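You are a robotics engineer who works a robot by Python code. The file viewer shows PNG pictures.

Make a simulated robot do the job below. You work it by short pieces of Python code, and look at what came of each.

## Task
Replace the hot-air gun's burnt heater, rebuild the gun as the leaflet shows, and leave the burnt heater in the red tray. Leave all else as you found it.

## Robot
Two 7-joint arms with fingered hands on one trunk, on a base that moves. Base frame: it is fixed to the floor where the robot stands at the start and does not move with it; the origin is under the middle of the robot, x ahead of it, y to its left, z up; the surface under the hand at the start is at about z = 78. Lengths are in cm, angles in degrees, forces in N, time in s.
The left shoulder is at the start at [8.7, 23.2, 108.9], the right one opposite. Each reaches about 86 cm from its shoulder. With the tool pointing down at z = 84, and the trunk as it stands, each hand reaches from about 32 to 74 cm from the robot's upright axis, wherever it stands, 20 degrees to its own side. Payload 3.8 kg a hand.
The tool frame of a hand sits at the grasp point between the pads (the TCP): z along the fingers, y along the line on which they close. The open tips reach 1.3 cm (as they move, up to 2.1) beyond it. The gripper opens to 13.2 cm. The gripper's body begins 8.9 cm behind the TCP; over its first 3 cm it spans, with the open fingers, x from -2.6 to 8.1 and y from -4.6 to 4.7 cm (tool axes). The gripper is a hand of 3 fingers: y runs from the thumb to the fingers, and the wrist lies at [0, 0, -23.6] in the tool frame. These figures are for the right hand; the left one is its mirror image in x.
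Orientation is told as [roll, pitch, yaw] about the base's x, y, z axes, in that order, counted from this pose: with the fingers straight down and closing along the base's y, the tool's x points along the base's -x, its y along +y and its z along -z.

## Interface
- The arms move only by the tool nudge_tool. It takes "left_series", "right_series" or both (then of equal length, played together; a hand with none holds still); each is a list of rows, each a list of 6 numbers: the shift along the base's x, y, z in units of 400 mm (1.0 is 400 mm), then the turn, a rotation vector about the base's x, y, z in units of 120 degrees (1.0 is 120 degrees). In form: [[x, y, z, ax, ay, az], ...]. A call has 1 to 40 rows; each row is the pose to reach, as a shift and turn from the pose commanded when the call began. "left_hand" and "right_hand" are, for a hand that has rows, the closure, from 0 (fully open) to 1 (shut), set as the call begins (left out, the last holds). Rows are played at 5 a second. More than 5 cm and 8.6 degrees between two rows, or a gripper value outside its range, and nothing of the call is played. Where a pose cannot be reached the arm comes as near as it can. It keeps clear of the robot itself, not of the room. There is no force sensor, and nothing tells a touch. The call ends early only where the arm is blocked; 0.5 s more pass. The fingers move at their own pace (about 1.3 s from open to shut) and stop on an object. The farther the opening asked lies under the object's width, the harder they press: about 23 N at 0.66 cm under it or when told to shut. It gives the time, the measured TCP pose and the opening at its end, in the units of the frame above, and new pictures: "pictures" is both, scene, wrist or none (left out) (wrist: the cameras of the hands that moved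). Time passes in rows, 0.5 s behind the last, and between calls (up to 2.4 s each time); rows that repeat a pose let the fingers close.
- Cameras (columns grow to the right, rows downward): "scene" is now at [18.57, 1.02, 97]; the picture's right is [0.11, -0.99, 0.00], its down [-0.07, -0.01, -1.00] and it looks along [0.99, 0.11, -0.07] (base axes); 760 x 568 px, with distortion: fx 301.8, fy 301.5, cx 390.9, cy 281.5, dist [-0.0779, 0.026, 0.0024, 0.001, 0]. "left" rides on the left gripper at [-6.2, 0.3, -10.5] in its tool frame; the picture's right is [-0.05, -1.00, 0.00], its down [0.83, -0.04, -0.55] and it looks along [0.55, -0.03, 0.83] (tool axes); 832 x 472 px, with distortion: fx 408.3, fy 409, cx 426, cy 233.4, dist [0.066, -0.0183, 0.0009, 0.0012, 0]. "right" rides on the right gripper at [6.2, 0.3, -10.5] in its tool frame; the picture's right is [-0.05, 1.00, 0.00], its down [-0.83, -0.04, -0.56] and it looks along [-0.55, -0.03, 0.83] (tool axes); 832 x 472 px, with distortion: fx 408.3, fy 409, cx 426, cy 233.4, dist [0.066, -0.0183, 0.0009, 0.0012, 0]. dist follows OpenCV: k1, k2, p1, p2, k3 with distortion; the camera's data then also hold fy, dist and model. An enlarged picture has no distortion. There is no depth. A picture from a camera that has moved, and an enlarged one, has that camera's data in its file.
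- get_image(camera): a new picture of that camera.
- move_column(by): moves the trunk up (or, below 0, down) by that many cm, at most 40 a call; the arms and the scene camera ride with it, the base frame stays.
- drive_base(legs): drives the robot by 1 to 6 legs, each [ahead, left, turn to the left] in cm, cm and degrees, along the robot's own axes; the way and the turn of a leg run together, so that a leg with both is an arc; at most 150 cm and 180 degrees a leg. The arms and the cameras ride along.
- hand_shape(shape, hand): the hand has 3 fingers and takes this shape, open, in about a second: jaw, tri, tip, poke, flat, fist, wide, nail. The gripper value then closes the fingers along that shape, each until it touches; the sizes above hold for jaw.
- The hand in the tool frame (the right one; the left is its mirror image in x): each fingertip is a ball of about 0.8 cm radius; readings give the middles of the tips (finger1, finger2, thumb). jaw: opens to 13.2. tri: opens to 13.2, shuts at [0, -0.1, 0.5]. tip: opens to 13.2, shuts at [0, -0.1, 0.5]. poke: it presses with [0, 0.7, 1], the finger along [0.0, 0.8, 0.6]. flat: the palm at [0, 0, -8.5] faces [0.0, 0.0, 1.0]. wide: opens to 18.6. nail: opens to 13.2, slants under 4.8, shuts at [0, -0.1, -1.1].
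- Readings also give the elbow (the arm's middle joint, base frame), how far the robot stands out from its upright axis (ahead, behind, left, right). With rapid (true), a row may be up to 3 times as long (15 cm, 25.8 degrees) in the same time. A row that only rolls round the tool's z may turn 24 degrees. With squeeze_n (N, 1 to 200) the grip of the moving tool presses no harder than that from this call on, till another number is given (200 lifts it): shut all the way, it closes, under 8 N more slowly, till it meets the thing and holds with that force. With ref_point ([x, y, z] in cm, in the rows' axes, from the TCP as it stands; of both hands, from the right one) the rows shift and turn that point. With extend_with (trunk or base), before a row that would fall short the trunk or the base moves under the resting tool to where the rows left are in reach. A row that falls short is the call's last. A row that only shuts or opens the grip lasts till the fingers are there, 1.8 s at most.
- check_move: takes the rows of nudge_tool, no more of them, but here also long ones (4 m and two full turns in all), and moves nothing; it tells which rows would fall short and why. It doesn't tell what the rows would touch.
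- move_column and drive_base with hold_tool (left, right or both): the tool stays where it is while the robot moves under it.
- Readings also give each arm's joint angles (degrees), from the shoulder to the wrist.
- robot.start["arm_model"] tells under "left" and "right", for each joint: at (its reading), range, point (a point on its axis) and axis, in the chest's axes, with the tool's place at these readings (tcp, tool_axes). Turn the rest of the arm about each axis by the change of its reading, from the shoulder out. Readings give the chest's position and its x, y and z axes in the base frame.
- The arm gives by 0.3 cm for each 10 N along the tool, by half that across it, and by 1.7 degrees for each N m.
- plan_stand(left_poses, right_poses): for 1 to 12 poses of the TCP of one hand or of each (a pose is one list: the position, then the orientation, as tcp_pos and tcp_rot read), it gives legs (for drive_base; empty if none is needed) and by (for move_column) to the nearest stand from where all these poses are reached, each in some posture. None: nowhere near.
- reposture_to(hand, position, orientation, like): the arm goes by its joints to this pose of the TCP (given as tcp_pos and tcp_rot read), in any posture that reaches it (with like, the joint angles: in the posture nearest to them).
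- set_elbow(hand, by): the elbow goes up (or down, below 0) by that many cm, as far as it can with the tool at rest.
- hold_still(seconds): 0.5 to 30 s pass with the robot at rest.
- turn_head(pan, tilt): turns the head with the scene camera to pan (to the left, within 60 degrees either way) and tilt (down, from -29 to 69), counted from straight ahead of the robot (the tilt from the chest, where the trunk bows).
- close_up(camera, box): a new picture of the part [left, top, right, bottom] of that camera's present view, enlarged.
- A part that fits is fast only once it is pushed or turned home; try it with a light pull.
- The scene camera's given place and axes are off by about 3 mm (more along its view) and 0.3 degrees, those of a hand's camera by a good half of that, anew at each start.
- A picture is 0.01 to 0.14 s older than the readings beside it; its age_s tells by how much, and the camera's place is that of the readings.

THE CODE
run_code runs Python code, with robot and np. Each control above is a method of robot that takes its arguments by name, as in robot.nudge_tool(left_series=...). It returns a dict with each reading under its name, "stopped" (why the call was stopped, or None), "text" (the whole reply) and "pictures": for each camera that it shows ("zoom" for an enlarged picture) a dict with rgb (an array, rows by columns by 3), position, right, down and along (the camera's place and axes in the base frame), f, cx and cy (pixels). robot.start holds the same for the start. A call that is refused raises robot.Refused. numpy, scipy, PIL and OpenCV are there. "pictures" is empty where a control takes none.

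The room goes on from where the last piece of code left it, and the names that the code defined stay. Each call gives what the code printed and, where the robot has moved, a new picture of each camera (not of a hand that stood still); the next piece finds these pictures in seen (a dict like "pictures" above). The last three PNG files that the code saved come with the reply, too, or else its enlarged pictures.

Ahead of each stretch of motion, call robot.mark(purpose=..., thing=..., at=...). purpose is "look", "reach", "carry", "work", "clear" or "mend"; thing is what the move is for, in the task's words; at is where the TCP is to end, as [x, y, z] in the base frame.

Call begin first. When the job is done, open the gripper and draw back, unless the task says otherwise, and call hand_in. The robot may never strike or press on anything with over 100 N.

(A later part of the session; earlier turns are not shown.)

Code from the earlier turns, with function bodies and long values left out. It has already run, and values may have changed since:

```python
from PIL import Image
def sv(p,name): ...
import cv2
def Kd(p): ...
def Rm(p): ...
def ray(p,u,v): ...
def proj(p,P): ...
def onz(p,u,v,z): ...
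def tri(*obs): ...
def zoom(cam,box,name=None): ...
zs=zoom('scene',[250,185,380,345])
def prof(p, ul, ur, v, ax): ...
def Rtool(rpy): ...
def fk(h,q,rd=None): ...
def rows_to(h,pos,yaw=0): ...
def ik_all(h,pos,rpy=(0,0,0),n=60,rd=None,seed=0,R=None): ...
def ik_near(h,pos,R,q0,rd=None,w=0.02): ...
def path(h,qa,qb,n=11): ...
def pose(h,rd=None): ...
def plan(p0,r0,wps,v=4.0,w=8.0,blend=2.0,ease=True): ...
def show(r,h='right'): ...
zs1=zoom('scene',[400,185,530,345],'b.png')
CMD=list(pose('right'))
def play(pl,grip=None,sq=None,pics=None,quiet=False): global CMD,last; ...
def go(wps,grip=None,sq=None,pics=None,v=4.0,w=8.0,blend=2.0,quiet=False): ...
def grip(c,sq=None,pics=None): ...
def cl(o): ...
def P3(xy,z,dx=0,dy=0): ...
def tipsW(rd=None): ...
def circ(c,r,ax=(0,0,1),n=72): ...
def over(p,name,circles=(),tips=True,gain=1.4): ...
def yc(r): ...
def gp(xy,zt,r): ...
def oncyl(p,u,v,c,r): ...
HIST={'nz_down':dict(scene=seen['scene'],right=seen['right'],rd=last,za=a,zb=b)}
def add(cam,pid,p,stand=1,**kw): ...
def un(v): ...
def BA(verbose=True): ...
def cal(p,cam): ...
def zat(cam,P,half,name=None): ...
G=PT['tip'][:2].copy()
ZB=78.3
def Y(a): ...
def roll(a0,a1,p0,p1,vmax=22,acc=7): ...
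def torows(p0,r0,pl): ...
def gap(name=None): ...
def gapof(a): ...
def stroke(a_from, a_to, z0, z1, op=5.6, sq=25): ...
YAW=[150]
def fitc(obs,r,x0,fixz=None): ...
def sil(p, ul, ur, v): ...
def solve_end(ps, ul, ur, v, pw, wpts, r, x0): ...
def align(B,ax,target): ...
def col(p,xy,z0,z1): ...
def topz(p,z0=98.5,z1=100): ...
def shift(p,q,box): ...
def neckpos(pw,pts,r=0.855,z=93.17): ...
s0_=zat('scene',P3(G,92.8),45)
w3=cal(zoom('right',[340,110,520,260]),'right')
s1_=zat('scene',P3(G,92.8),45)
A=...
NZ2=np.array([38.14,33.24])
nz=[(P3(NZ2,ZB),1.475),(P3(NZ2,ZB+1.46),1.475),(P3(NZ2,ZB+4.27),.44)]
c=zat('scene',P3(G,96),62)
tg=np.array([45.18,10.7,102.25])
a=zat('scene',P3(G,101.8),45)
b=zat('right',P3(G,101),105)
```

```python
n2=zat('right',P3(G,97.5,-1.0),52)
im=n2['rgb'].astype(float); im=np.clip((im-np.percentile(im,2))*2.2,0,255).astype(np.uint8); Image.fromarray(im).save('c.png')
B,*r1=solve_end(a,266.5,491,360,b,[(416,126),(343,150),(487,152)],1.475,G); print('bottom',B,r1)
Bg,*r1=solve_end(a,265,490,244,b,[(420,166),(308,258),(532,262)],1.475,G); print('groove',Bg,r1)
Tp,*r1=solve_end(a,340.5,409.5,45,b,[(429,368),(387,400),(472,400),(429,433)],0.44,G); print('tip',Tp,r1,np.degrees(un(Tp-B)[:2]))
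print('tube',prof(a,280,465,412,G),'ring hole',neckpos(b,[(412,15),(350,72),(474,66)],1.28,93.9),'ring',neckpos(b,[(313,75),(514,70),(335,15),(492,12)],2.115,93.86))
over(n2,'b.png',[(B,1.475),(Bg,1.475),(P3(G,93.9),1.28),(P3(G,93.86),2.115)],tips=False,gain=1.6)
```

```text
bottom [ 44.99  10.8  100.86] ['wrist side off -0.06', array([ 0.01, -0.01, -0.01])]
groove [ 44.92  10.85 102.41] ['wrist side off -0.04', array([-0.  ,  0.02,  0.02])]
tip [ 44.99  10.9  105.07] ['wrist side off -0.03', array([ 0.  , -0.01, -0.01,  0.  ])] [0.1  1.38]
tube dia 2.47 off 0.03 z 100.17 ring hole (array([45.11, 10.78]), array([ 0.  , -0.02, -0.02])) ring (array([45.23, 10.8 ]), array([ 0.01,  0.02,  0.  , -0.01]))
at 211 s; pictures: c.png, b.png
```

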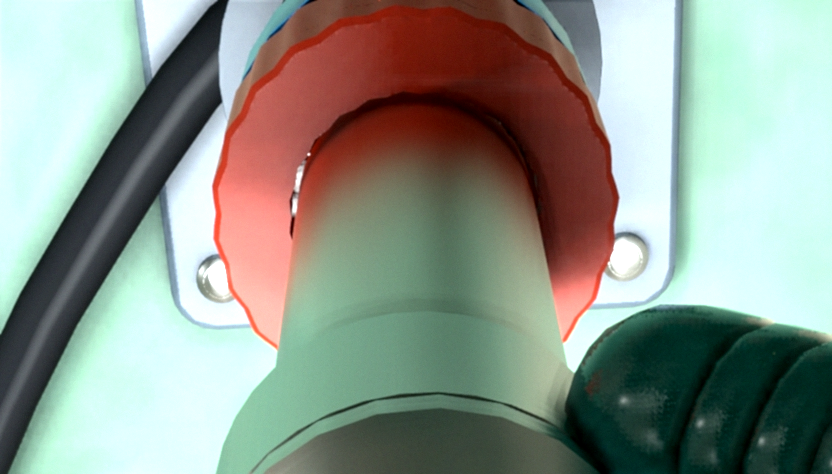

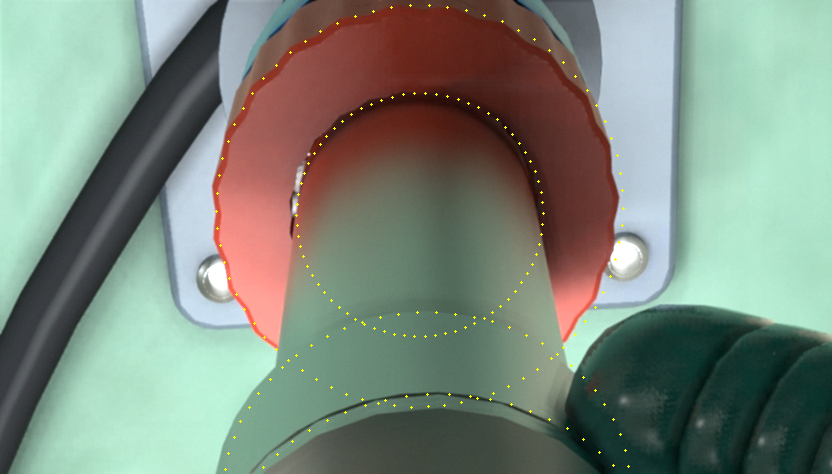

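```python
p,r=align(B,un(Tp-B),[45.14,10.83,100.47]); print(p,r.as_rotvec(degrees=True))
robot.mark(purpose='work',thing='nozzle',at=list(p-[0,0,1.7]))
go([(p,r,0.25)],w=1,blend=0.5)
a=zat('scene',P3(G,101.8),45); over(a,'a.png',[],tips=False,gain=1.8)
n2=zat('right',P3(G,97.5,-1.0),52)
im=n2['rgb'].astype(float); im=np.clip((im-np.percentile(im,2))*2.2,0,255).astype(np.uint8); Image.fromarray(im).save('c.png')
```

```text
[ 45.33  10.7  101.86] [ 1.38 -0.1   0.  ]
t 211.5 pos [ 45.19  10.54 101.89] err [-0.14 -0.16  0.03] rot [1.5, -0.2, 0.0] rerr [ 0.12 -0.1   0.  ] open 2.14 
  tips [[1.19, 1.84, 0.47], [-1.26, 1.77, 0.52], [0.05, -1.89, 0.4]] q [134.5, 50.0, -76.5, 98.7, 113.5, -93.6, -10.4]
at 212 s; pictures: scene, right, a.png, c.png
```

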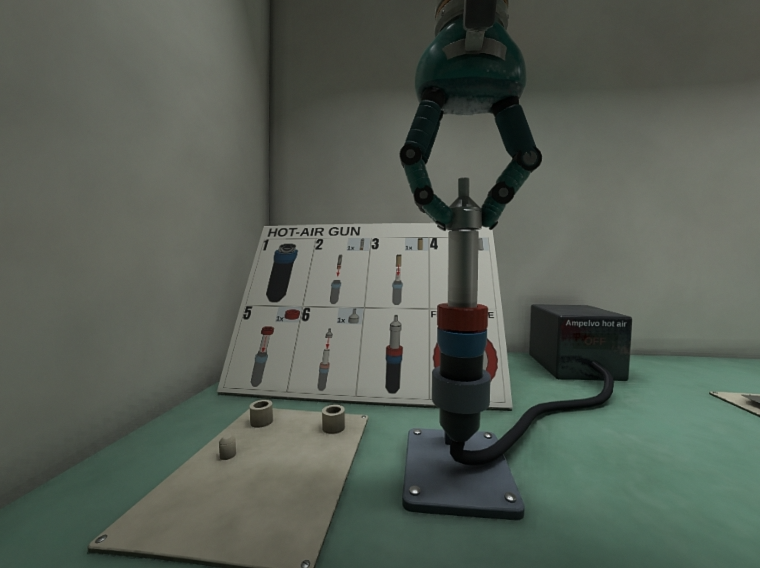

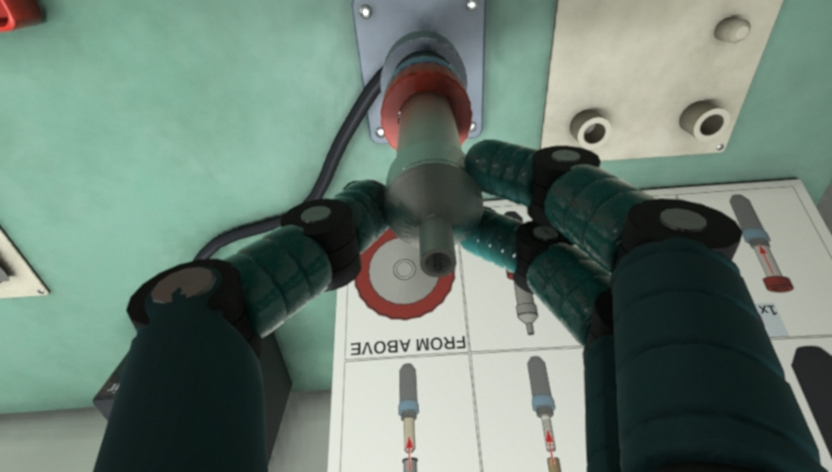

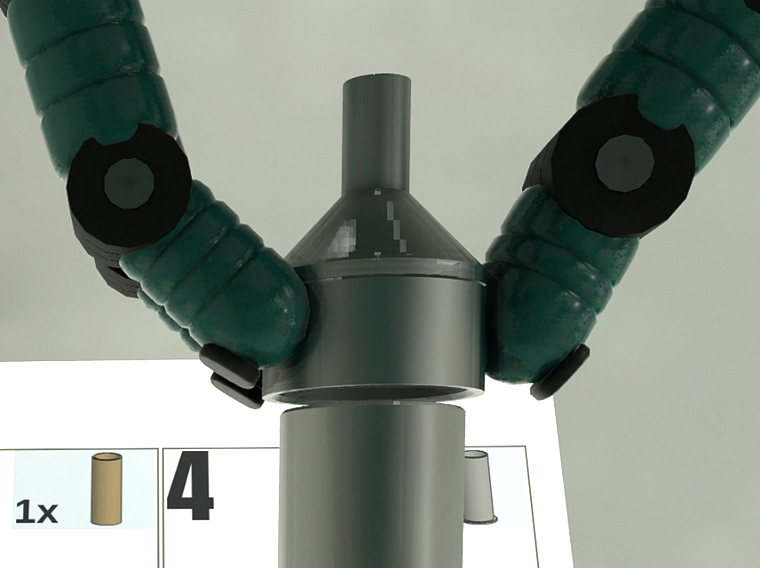

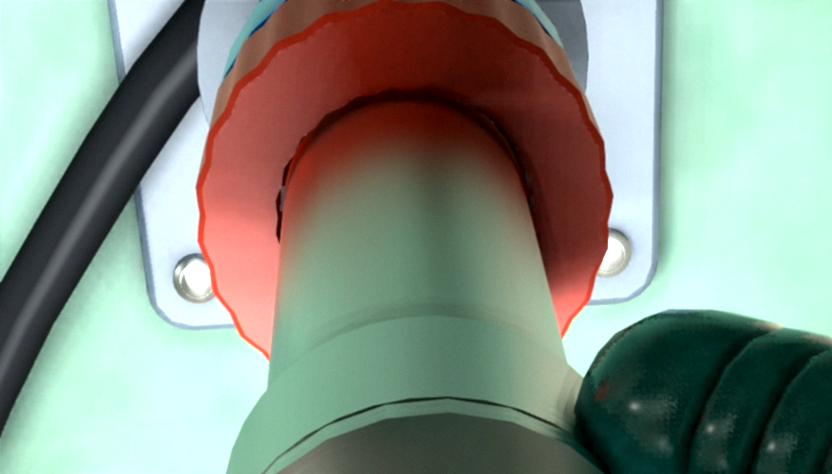

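```python
B,*r1=solve_end(a,261.5,484.5,393,n2,[(432,315),(268,391),(570,367)],1.475,G); print('bottom',B,r1)
h=neckpos(n2,[(403,88),(277,215),(536,200)],1.28,93.9); print('hole',h, 'tube',prof(a,280,465,412,G))
dx=float(np.clip(0.7*(h[0][0]+0.02-B[0]),-0.08,0.08)); print(dx)
p=CMD[0]+[dx,0,0]
go([(p-[0,0,0.05],None,0.1),(p-[0,0,0.62],None,0.2)],blend=0.5)
a=zat('scene',P3(G,101.3),45); over(a,'a.png',[(P3(G,100.2),1.24)],tips=False,gain=1.8)
```

```text
bottom [ 45.16  10.85 100.43] ['wrist side off -0.10', array([-0.01,  0.01,  0.01])]
hole (array([45.14, 10.77]), array([ 0.01, -0.04, -0.04])) tube dia 2.47 off 0.03 z 100.17
-0.00018400327835550455
t 212.9 pos [ 45.28  10.67 101.38] err [-0.05 -0.03  0.14] rot [1.5, -0.2, 0.0] rerr [ 0.12 -0.1   0.  ] open 2.1 
  tips [[1.19, 1.84, 0.47], [-1.26, 1.77, 0.52], [0.05, -1.89, 0.4]] q [136.3, 50.5, -78.5, 99.1, 114.4, -92.3, -10.8]
at 213 s; pictures: scene, right, a.png
```

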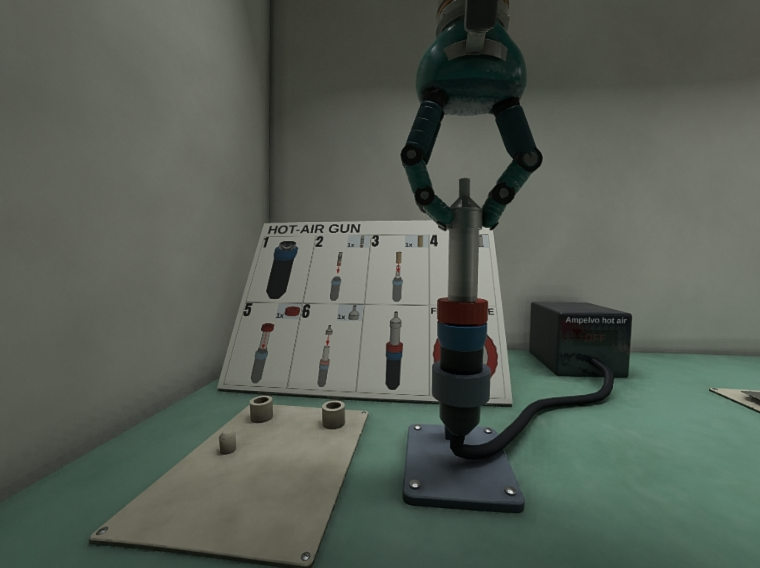

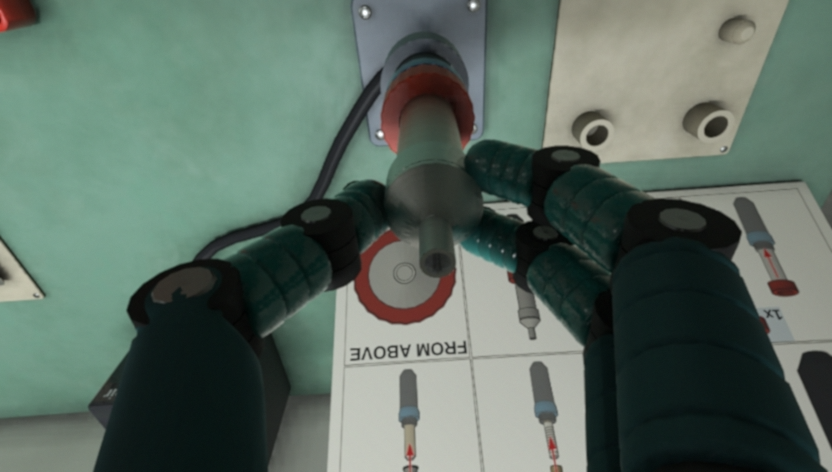

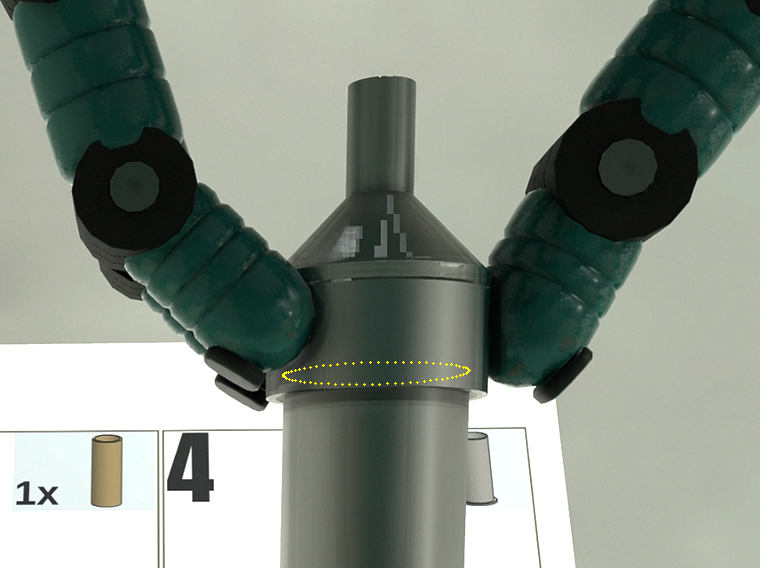

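```python
go([(P3(CMD[0],99.68),None,0.35)],blend=0.5)
a0=zat('scene',P3(G,98),70); over(a0,'a.png',[(P3(G,103.07),.44),(P3(G,98.8),1.475),(P3(G,93.86),2.115)],tips=False,gain=1.8)
```

```text
t 214.1 pos [ 45.24  10.76 100.15] err [-0.09  0.06  0.47] rot [1.4, -0.4, 0.2] rerr [ 0.02 -0.3   0.2 ] open 2.1 
  tips [[1.19, 1.84, 0.47], [-1.18, 1.64, 0.48], [0.05, -1.89, 0.4]] q [135.1, 50.4, -78.8, 100.2, 113.2, -91.1, -10.2]
at 214 s; pictures: scene, right, a.png
```

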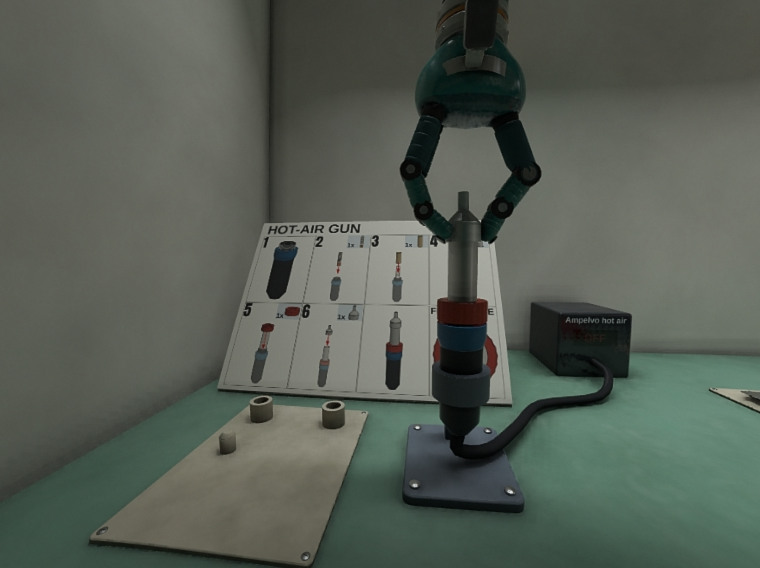

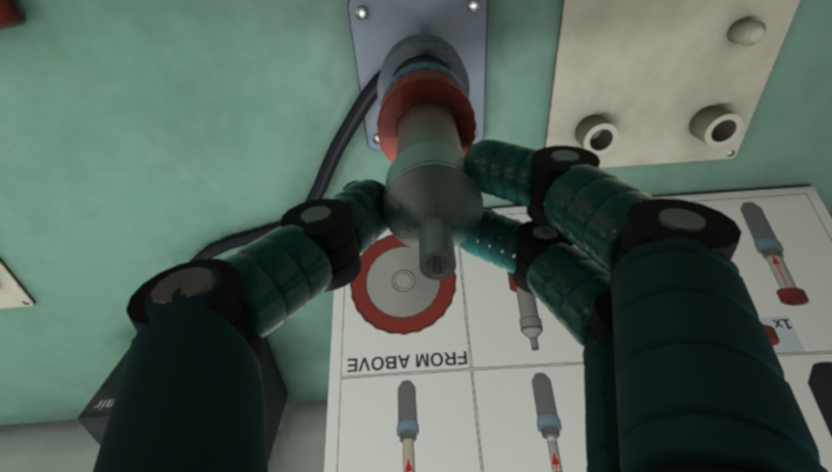

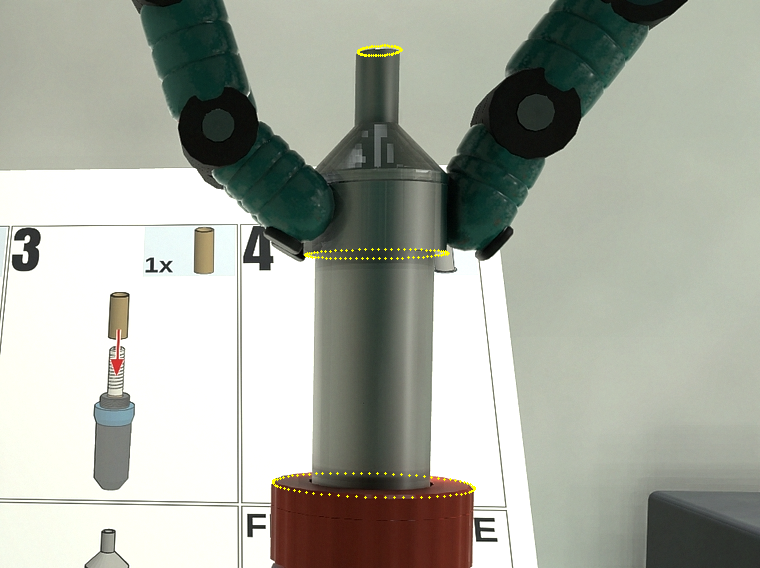

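```python
go([(P3(CMD[0],100.43),None,0.3)],blend=0.5)
a=zat('scene',P3(G,98),70); over(a,'a.png',[(P3(G,103.07),.44),(P3(G,98.8),1.475),(P3(G,93.86),2.115)],tips=False,gain=1.8)
print('nozzle',shift(a0,a,(340,35,420,135)),'ring',shift(a0,a,(260,465,490,540)),'finger joint',shift(a0,a,(475,65,590,160)))
```

```text
t 215.0 pos [ 45.3   10.72 100.33] err [-0.03  0.02 -0.1 ] rot [1.3, -0.2, 0.3] rerr [-0.08 -0.1   0.3 ] open 2.09 
  tips [[1.19, 1.84, 0.47], [-1.18, 1.64, 0.48], [0.05, -1.89, 0.4]] q [135.2, 50.3, -78.6, 99.8, 113.5, -91.6, -10.3]
nozzle (np.int64(0), -2.3) ring (np.int64(-1), -1.9) finger joint (np.int64(-1), -6.6)
at 215 s; pictures: scene, a.png
```

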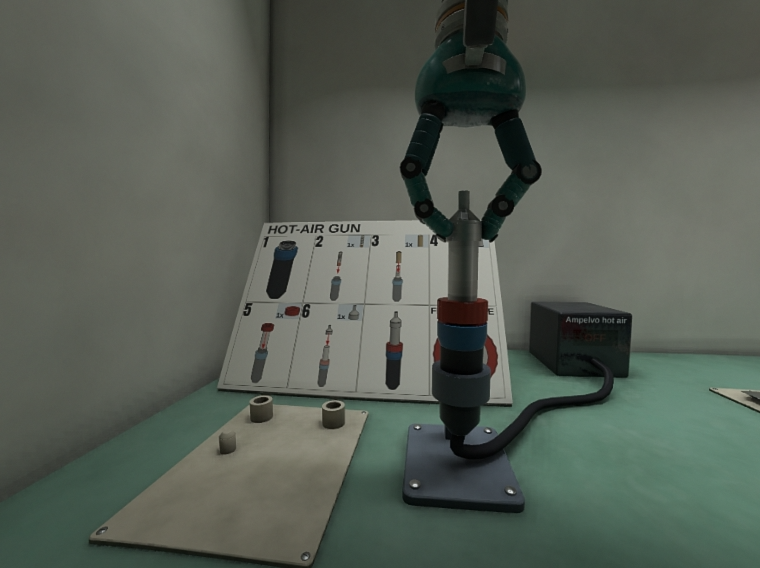

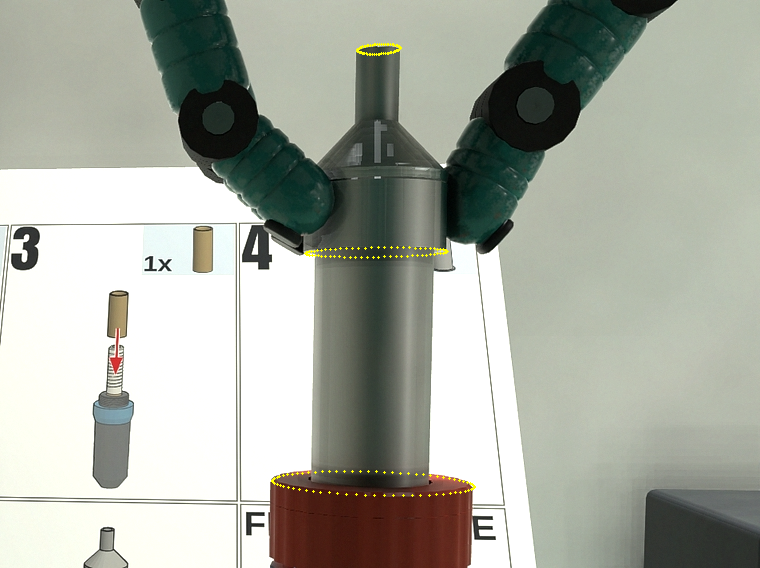

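```python
go([(P3(CMD[0],100.55),None,0.3)],blend=0.5)
a=zat('scene',P3(G,98),70)
print('nozzle',shift(a0,a,(340,35,420,135)),'ring',shift(a0,a,(260,465,490,540)),'finger joint',shift(a0,a,(475,65,590,160)))
over(a,'a.png',[(P3(G,103.07),.44),(P3(G,98.8),1.475),(P3(G,93.86),2.115)],tips=False,gain=1.8)
```

```text
t 215.6 pos [ 45.33  10.6  100.38] err [-0.   -0.1  -0.17] rot [1.4, -0.1, 0.3] rerr [0.02 0.   0.3 ] open 2.08 
  tips [[1.19, 1.84, 0.47], [-1.18, 1.64, 0.48], [0.05, -1.89, 0.4]] q [135.3, 50.3, -78.5, 99.8, 113.5, -91.7, -10.3]
nozzle (np.int64(1), -4.5) ring (np.int64(-1), -1.9) finger joint (np.int64(0), -11.2)
at 216 s; pictures: scene, a.png
```

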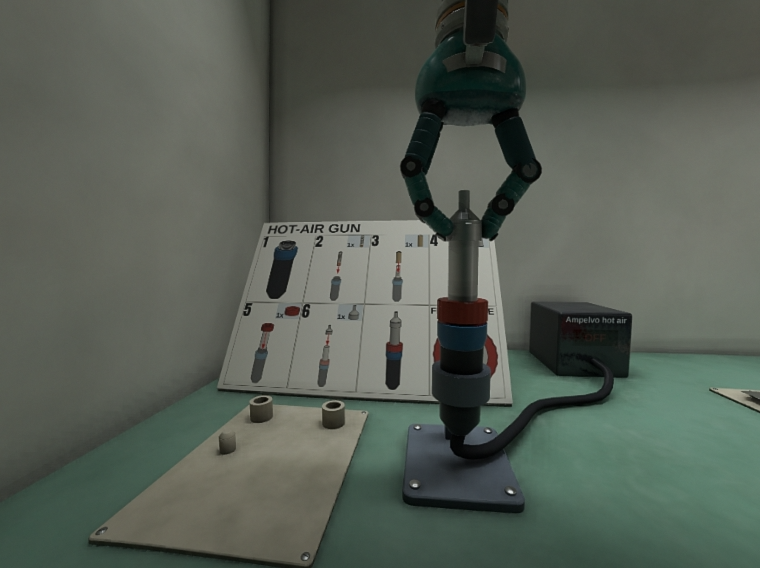

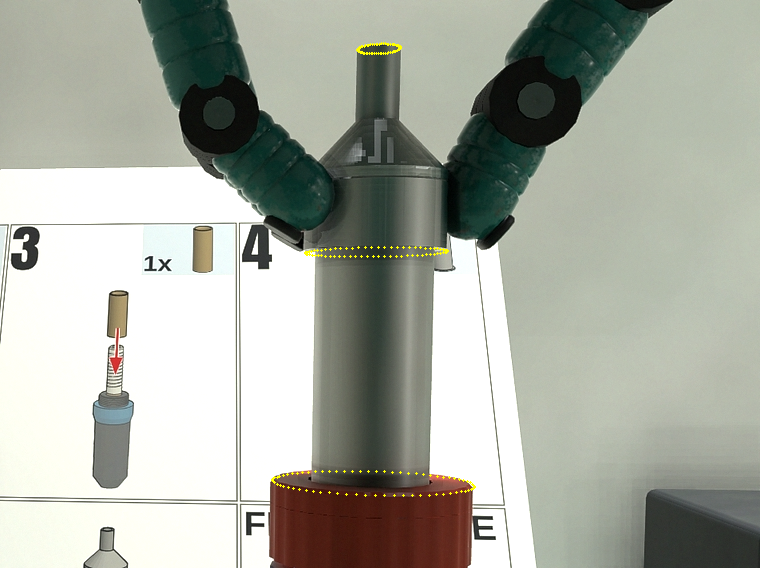

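```python
go([(P3(CMD[0],99.95),None,0.3)],blend=0.5)
tg=np.array([41,-2,113])
robot.mark(purpose='clear',thing='hot-air gun',at=list(tg))
pl=[(P3(CMD[0],100.05),CMD[1]),(P3(CMD[0],100.15),CMD[1]),(P3(CMD[0],100.2),CMD[1])]
pl+=plan(pl[-1][0],CMD[1],[(P3(G,107.5),Y(0),2.5),(tg,)])
play(pl,grip=0.0)
z=cal(zoom('scene',[400,185,530,345]),'scene'); over(z,'a.png',[(P3(G,103.07),.44),(P3(G,98.8),1.475),(P3(G,93.86),2.115)],tips=False,gain=1.3)
print('gap',gap('b.png'))
zoom('right',[100,0,420,180],'c.png')
print('tip vs start',shift(zs1,z,(335,20,410,130)),'ring vs start',shift(zs1,z,(265,400,470,530)))
```

```text
t 216.5 pos [ 45.25  10.73 100.31] err [-0.08  0.03  0.36] rot [1.6, -0.4, 0.1] rerr [ 0.22 -0.3   0.1 ] open 2.09 
  tips [[1.19, 1.84, 0.47], [-1.18, 1.64, 0.48], [0.05, -1.89, 0.4]] q [135.0, 50.4, -78.4, 100.1, 113.2, -91.4, -10.2]
t 220.9 pos [ 40.98  -2.11 112.95] err [-0.02 -0.11 -0.05] rot [0.3, -0.2, 0.1] rerr [ 0.3 -0.2  0.1] open 13.13 
  tips [[1.18, 7.42, 0.46], [-1.3, 7.38, 0.49], [0.0, -7.43, 0.44]] q [142.4, 70.0, -70.1, 103.4, 125.2, -109.1, -17.2]
gap [0.19 0.19 0.19 0.19]
tip vs start (np.int64(1), 5.9) ring vs start (np.int64(0), 7.4)
at 221 s; pictures: scene, right, a.png, b.png, c.png
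```

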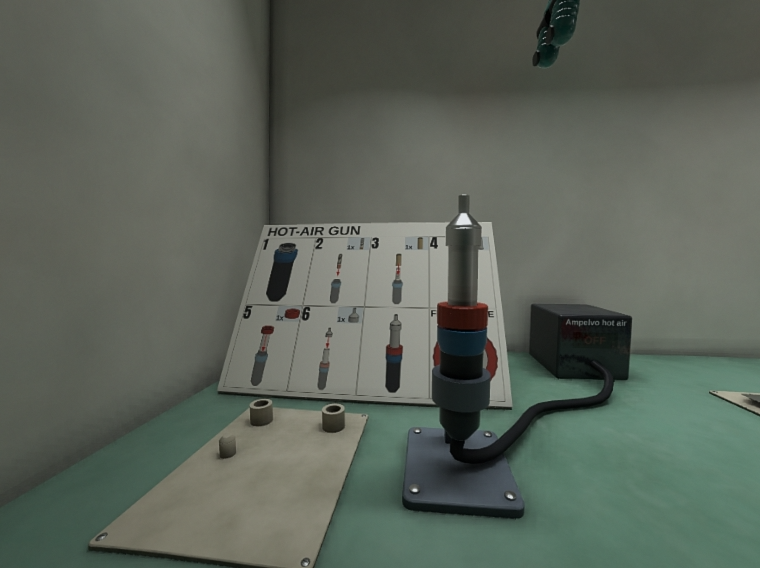

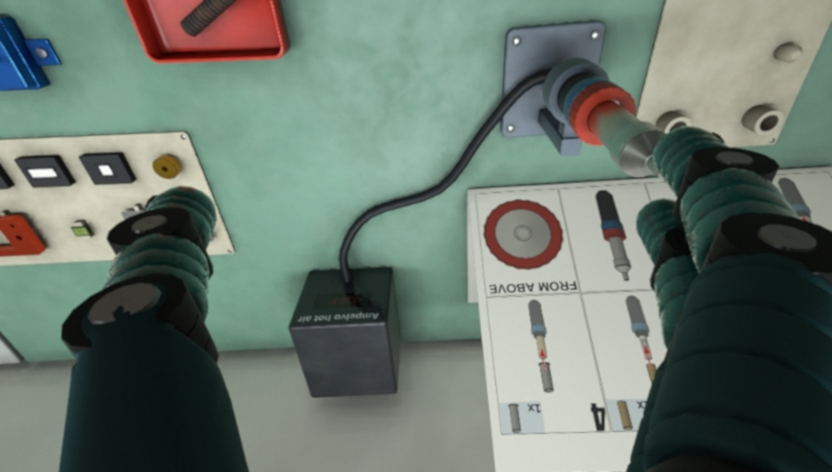

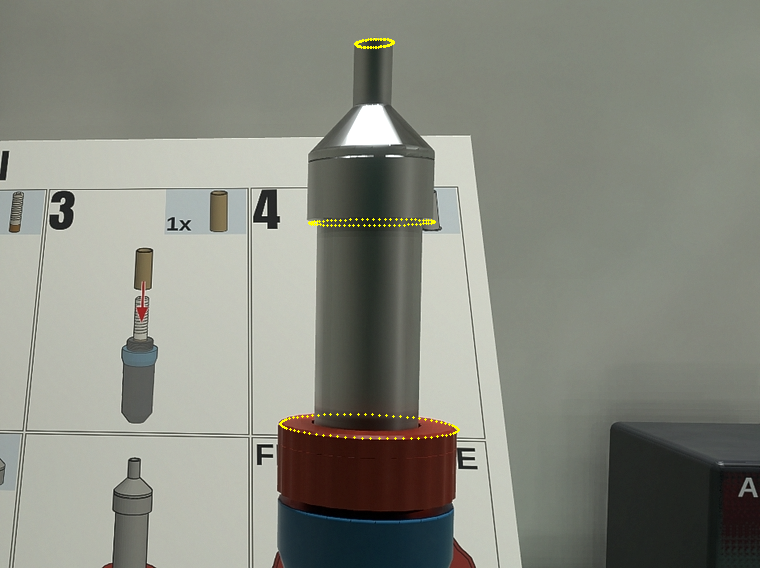

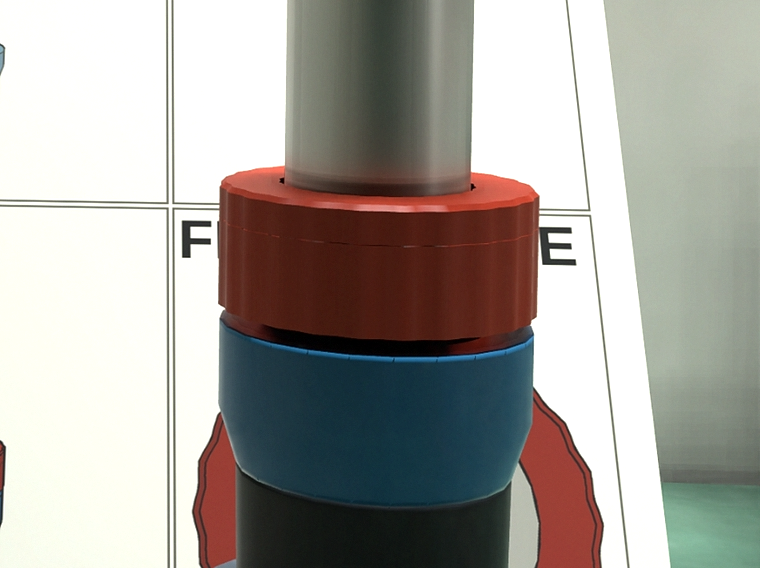

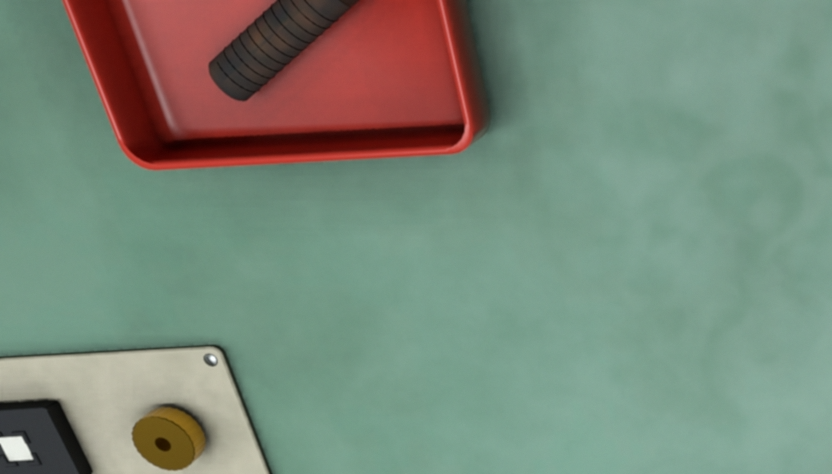

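```python
def edge(p,r,z0,z1,sign,ch=None,lat=0.0):
    o=p['position']; d=un(G-o[:2]); n=np.array([-d[1],d[0]]); zz=np.arange(z0,z1,0.004); acc=0
    im=cv2.GaussianBlur(p['rgb'].astype(np.float32),(0,0),0.9)
    for l in np.linspace(-0.2,0.2,9)+lat:
        xy=G-d*np.sqrt(r*r-l*l)+n*l; uv=proj(p,np.c_[np.tile(xy,(len(zz),1)),zz]).astype(np.float32)
        c=cv2.remap(im,uv[:,:1],uv[:,1:],cv2.INTER_CUBIC)[:,0]; acc=acc+(c.sum(1) if ch is None else c[:,0]-c[:,2])
    from scipy.ndimage import gaussian_filter1d as gf
    g=sign*gf(acc,4,order=1); return zz[g.argmax()]
zn=zat('scene',P3(G,97.5),72)
for nm,p in (('start0',cal(zs,'scene')),('start1',cal(zs1,'scene')),('pressed',a0),('pulled',a),('now',z),('now2',zn)):
    t=edge(p,0.44,102.7,103.5,1); rg=edge(p,1.24,93.6,94.3,-1,ch=1); 
    try: rb=edge(p,2.1,91.9,92.4,1,ch=1)
    except Exception: rb=np.nan
    print(nm,round(t,3),round(rg,3),round(rb,3),'tip-ringbottom',round(t-rb,3))
```

```text
start0 102.996 93.912 92.004 tip-ringbottom 10.992
start1 103.004 93.9 91.992 tip-ringbottom 11.012
pressed 103.012 93.9 91.9 tip-ringbottom 11.112
pulled 103.064 93.812 92.38 tip-ringbottom 10.684
now 103.056 93.908 92.004 tip-ringbottom 11.052
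now2 103.056 93.904 92.0 tip-ringbottom 11.056
at 221 s; pictures: 472_zoom.png
```

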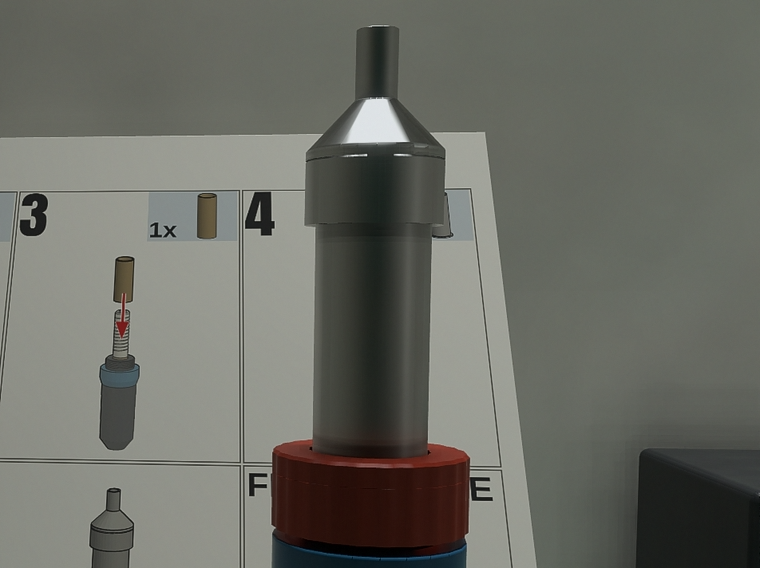

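```python
tg=np.array([45.2,10.68,100.2])
robot.mark(purpose='mend',thing='nozzle',at=list(tg))
go([(P3(tg,107),),(tg,None,2.0)],grip=cl(4.6))
grip(1.0,sq=20)
go([(tg-[0,0,0.65],None,0.3)],blend=0.5)
a0=zat('scene',P3(G,97.5),72); over(a0,'a.png',[],tips=False,gain=1.6)
def hgt(p): return round(edge(p,0.44,102.7,103.5,1)-edge(p,2.1,91.85,92.2,1,ch=1),3),round(edge(p,0.44,102.7,103.5,1),3)
print('start',hgt(cal(zs1,'scene')),'before',hgt(zn),'now',hgt(a0))
```

```text
t 223.4 pos [ 45.14  10.58 100.1 ] err [-0.06 -0.1  -0.1 ] rot [0.0, -0.1, 0.1] rerr [ 0.  -0.1  0.1] open 4.51 
  tips [[1.18, 3.16, 0.56], [-1.24, 3.07, 0.55], [-0.02, -3.2, 0.37]] q [135.9, 49.5, -79.5, 99.4, 113.7, -92.2, -10.1]
t 224.9 pos [ 45.13  10.6  100.08] err [-0.07 -0.08 -0.12] rot [0.1, -0.1, 0.1] rerr [ 0.1 -0.1  0.1] open 2.21 
  tips [[1.17, 1.9, 0.47], [-1.24, 1.67, 0.55], [0.05, -2.0, 0.33]] q [135.9, 49.6, -79.5, 99.4, 113.6, -92.2, -10.1]
t 225.9 pos [45.08 10.71 99.86] err [-0.12  0.03  0.31] rot [0.2, -0.4, 0.1] rerr [ 0.2 -0.4  0.1] open 2.2 
  tips [[1.22, 1.79, 0.43], [-1.24, 1.67, 0.55], [0.0, -1.93, 0.25]] q [135.6, 49.6, -79.4, 99.8, 113.2, -91.8, -9.9]
start (np.float64(11.01), np.float64(103.004)) before (np.float64(11.058), np.float64(103.056)) now (np.float64(11.018), np.float64(103.008))
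at 226 s; pictures: scene, right, a.png
```

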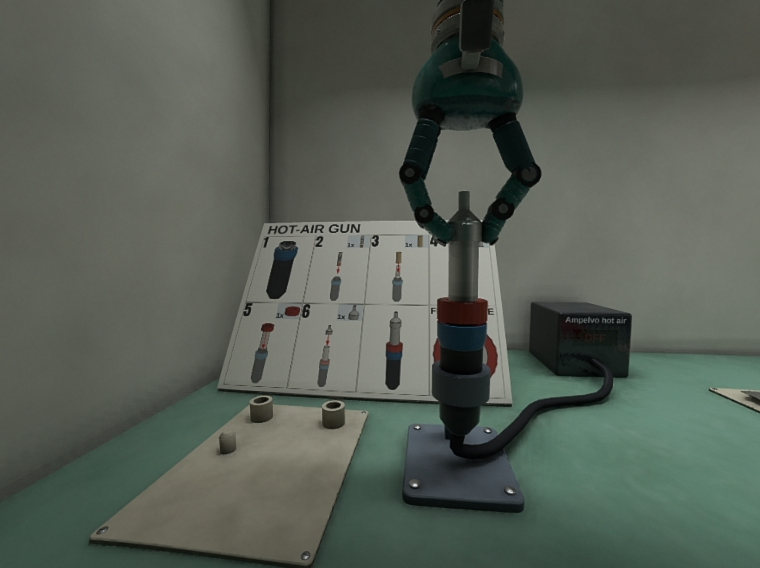

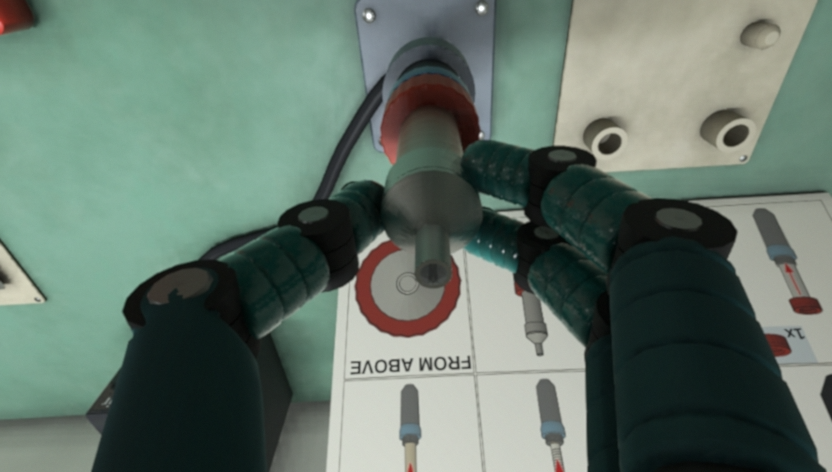

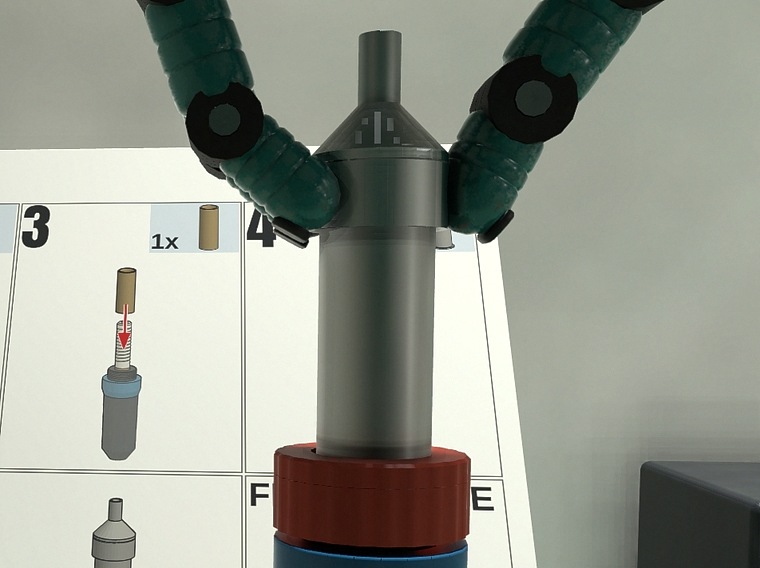

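```python
go([(P3(CMD[0],100.15),None,0.3)],blend=0.5)
a=zat('scene',P3(G,97.5),72); over(a,'a.png',[],tips=False,gain=1.6)
print(hgt(a),'nozzle',shift(a0,a,(340,20,420,110)),'ring',shift(a0,a,(262,440,485,545)),'finger joint',shift(a0,a,(472,52,585,148)))
```

```text
t 227.0 pos [ 45.19  10.57 100.1 ] err [-0.01 -0.11 -0.05] rot [0.1, 0.0, 0.1] rerr [0.1 0.  0.1] open 2.2 
  tips [[1.27, 1.9, 0.48], [-1.24, 1.67, 0.55], [0.02, -1.97, 0.47]] q [135.7, 49.7, -79.2, 99.6, 113.5, -92.2, -10.0]
(np.float64(11.046), np.float64(103.04)) nozzle (np.int64(2), 0.4) ring (np.int64(-1), 2.9) finger joint (np.int64(3), -5.6)
at 227 s; pictures: scene, a.png
```

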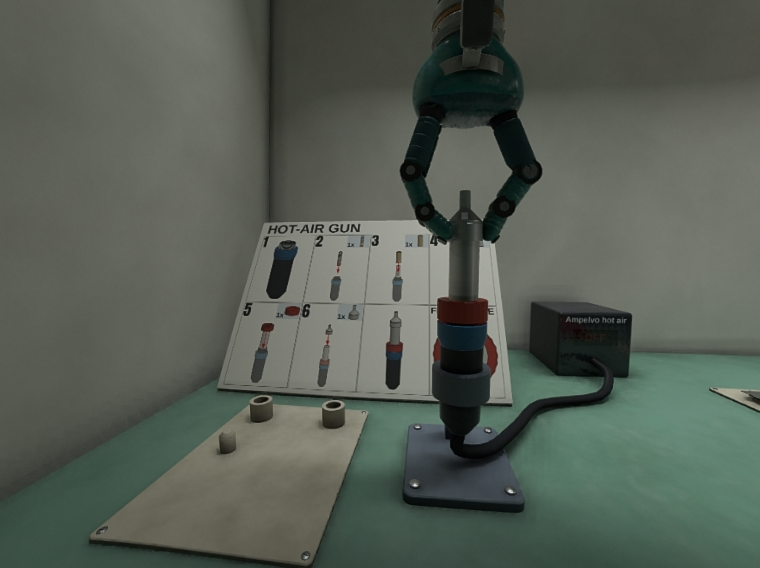

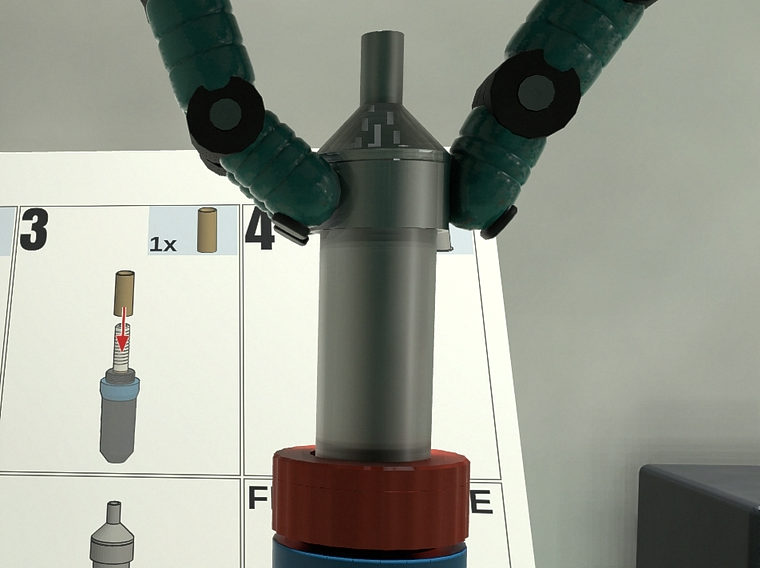

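```python
go([([45.2,10.76,99.6],None,0.3)],blend=0.5)
a=zat('scene',P3(G,97.5),72); print('pressed',hgt(a))
robot.mark(purpose='clear',thing='hot-air gun',at=[41,-2,113])
play([(P3(CMD[0],99.72),CMD[1])]*5,grip=0.0)
a=zat('scene',P3(G,97.5),72); print('released',hgt(a)); over(a,'a.png',[],tips=False,gain=1.6)
```

```text
t 227.9 pos [45.33 10.73 99.9 ] err [ 0.13 -0.03  0.3 ] rot [0.1, -0.1, 0.0] rerr [ 0.1 -0.1  0. ] open 2.21 
  tips [[1.16, 1.78, 0.48], [-1.24, 1.67, 0.55], [0.0, -1.84, 0.25]] q [135.5, 49.5, -79.2, 99.7, 113.2, -92.1, -9.9]
pressed (np.float64(11.03), np.float64(103.024))
t 229.4 pos [45.19 10.75 99.76] err [-0.01 -0.01  0.04] rot [0.1, 0.0, 0.0] rerr [0.1 0.  0. ] open 11.88 
  tips [[1.17, 7.18, 0.64], [-1.2, 6.96, 0.58], [0.01, -7.27, 0.32]] q [135.4, 49.4, -79.3, 99.7, 113.1, -92.0, -9.8]
released (np.float64(11.026), np.float64(103.02))
at 230 s; pictures: scene, right, a.png
```

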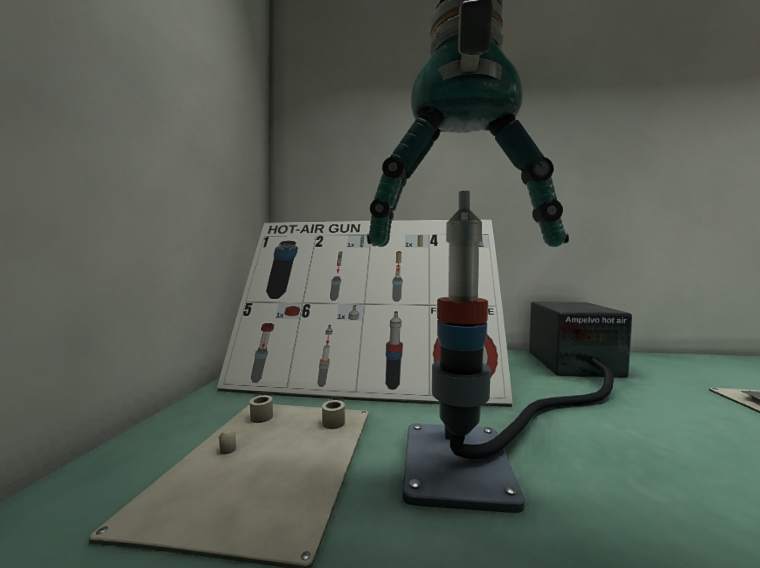

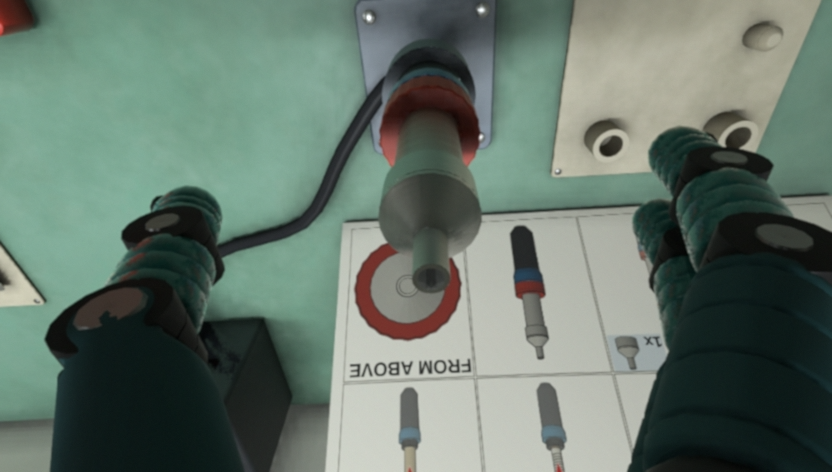

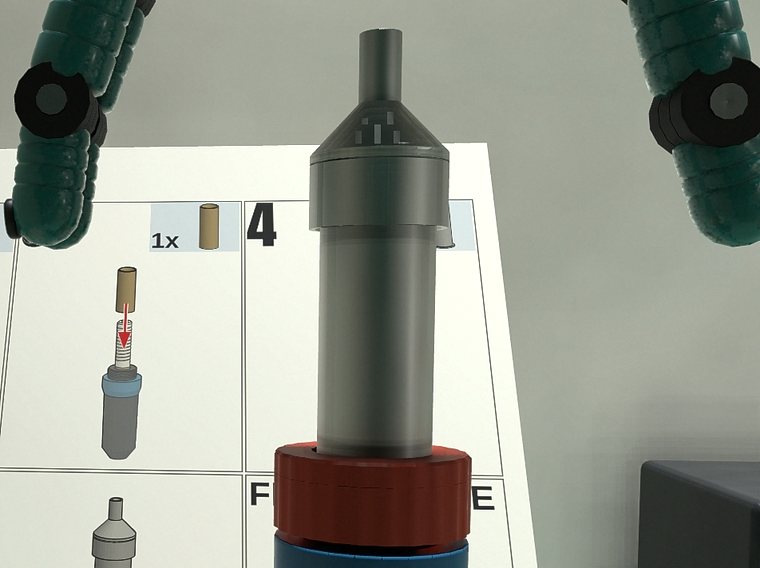

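```python
go([(P3(G,107),Y(0),3),([40,-4,113],)])
zn=zat('scene',P3(G,95),100); over(zn,'a.png',[],tips=False,gain=1.3)
print(hgt(zat('scene',P3(G,97.5),72)),gap('b.png'))
zoom('right',[100,0,420,180],'c.png')
```

```text
t 231.8 pos [ 39.79  -3.91 112.9 ] err [-0.21  0.09 -0.1 ] rot [0.1, 0.0, 0.0] rerr [0.1 0.  0. ] open 13.19 
  tips [[1.24, 7.39, 0.54], [-1.18, 7.37, 0.51], [-0.03, -7.58, 0.42]] q [143.1, 73.7, -70.6, 106.0, 126.5, -109.4, -18.1]
(np.float64(10.998), np.float64(102.988)) [0.19 0.19 0.19 0.19]
at 232 s; pictures: scene, right, a.png, b.png, c.png
```

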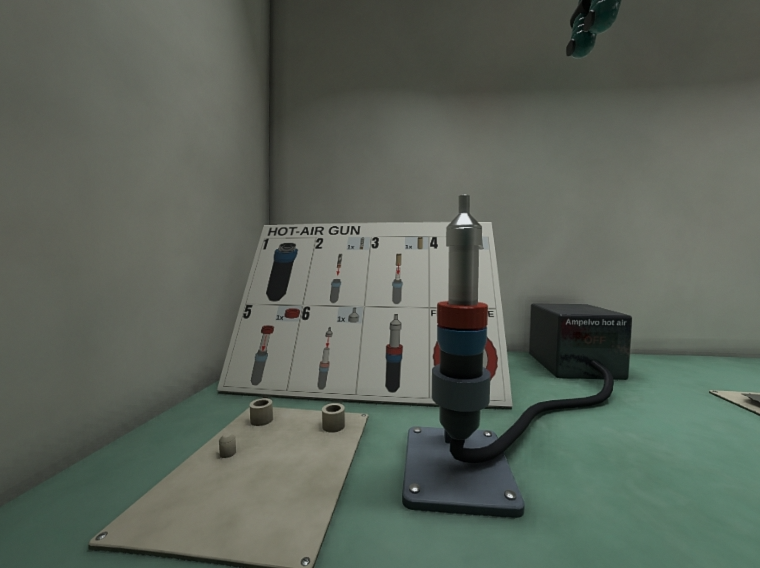

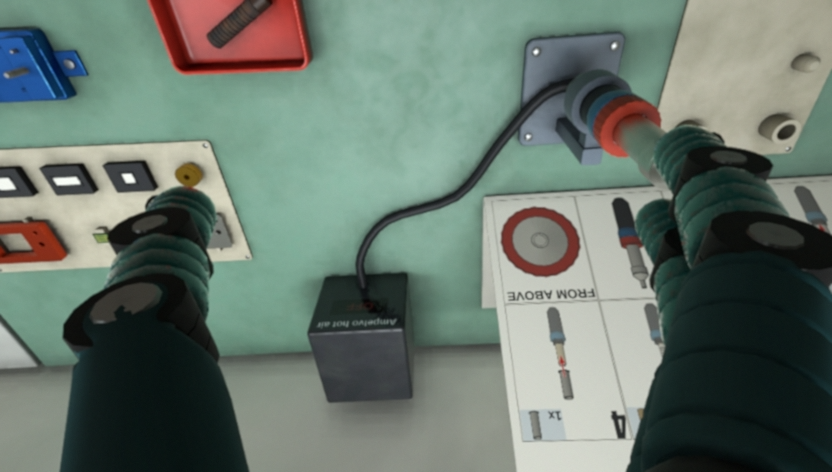

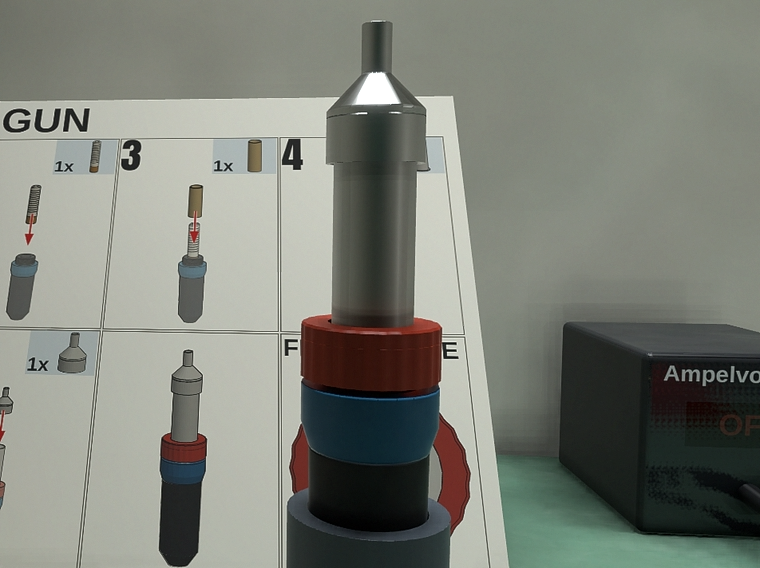

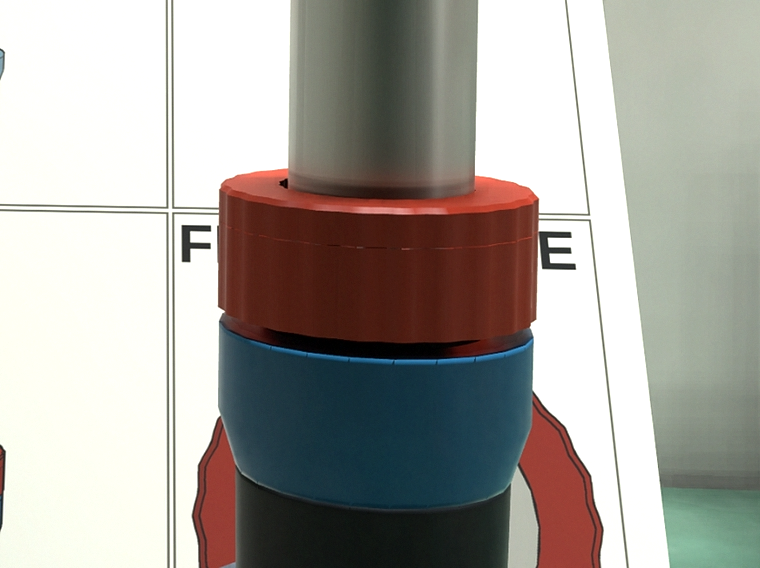

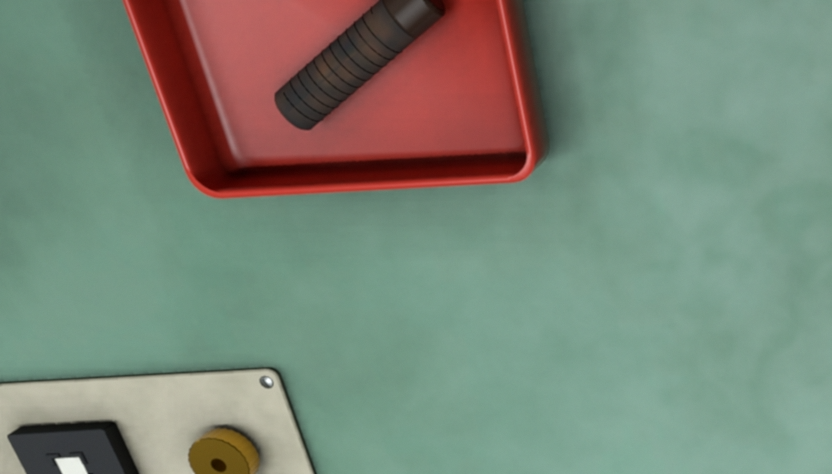

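Request:
hand_in()

```text
Handed in.
```

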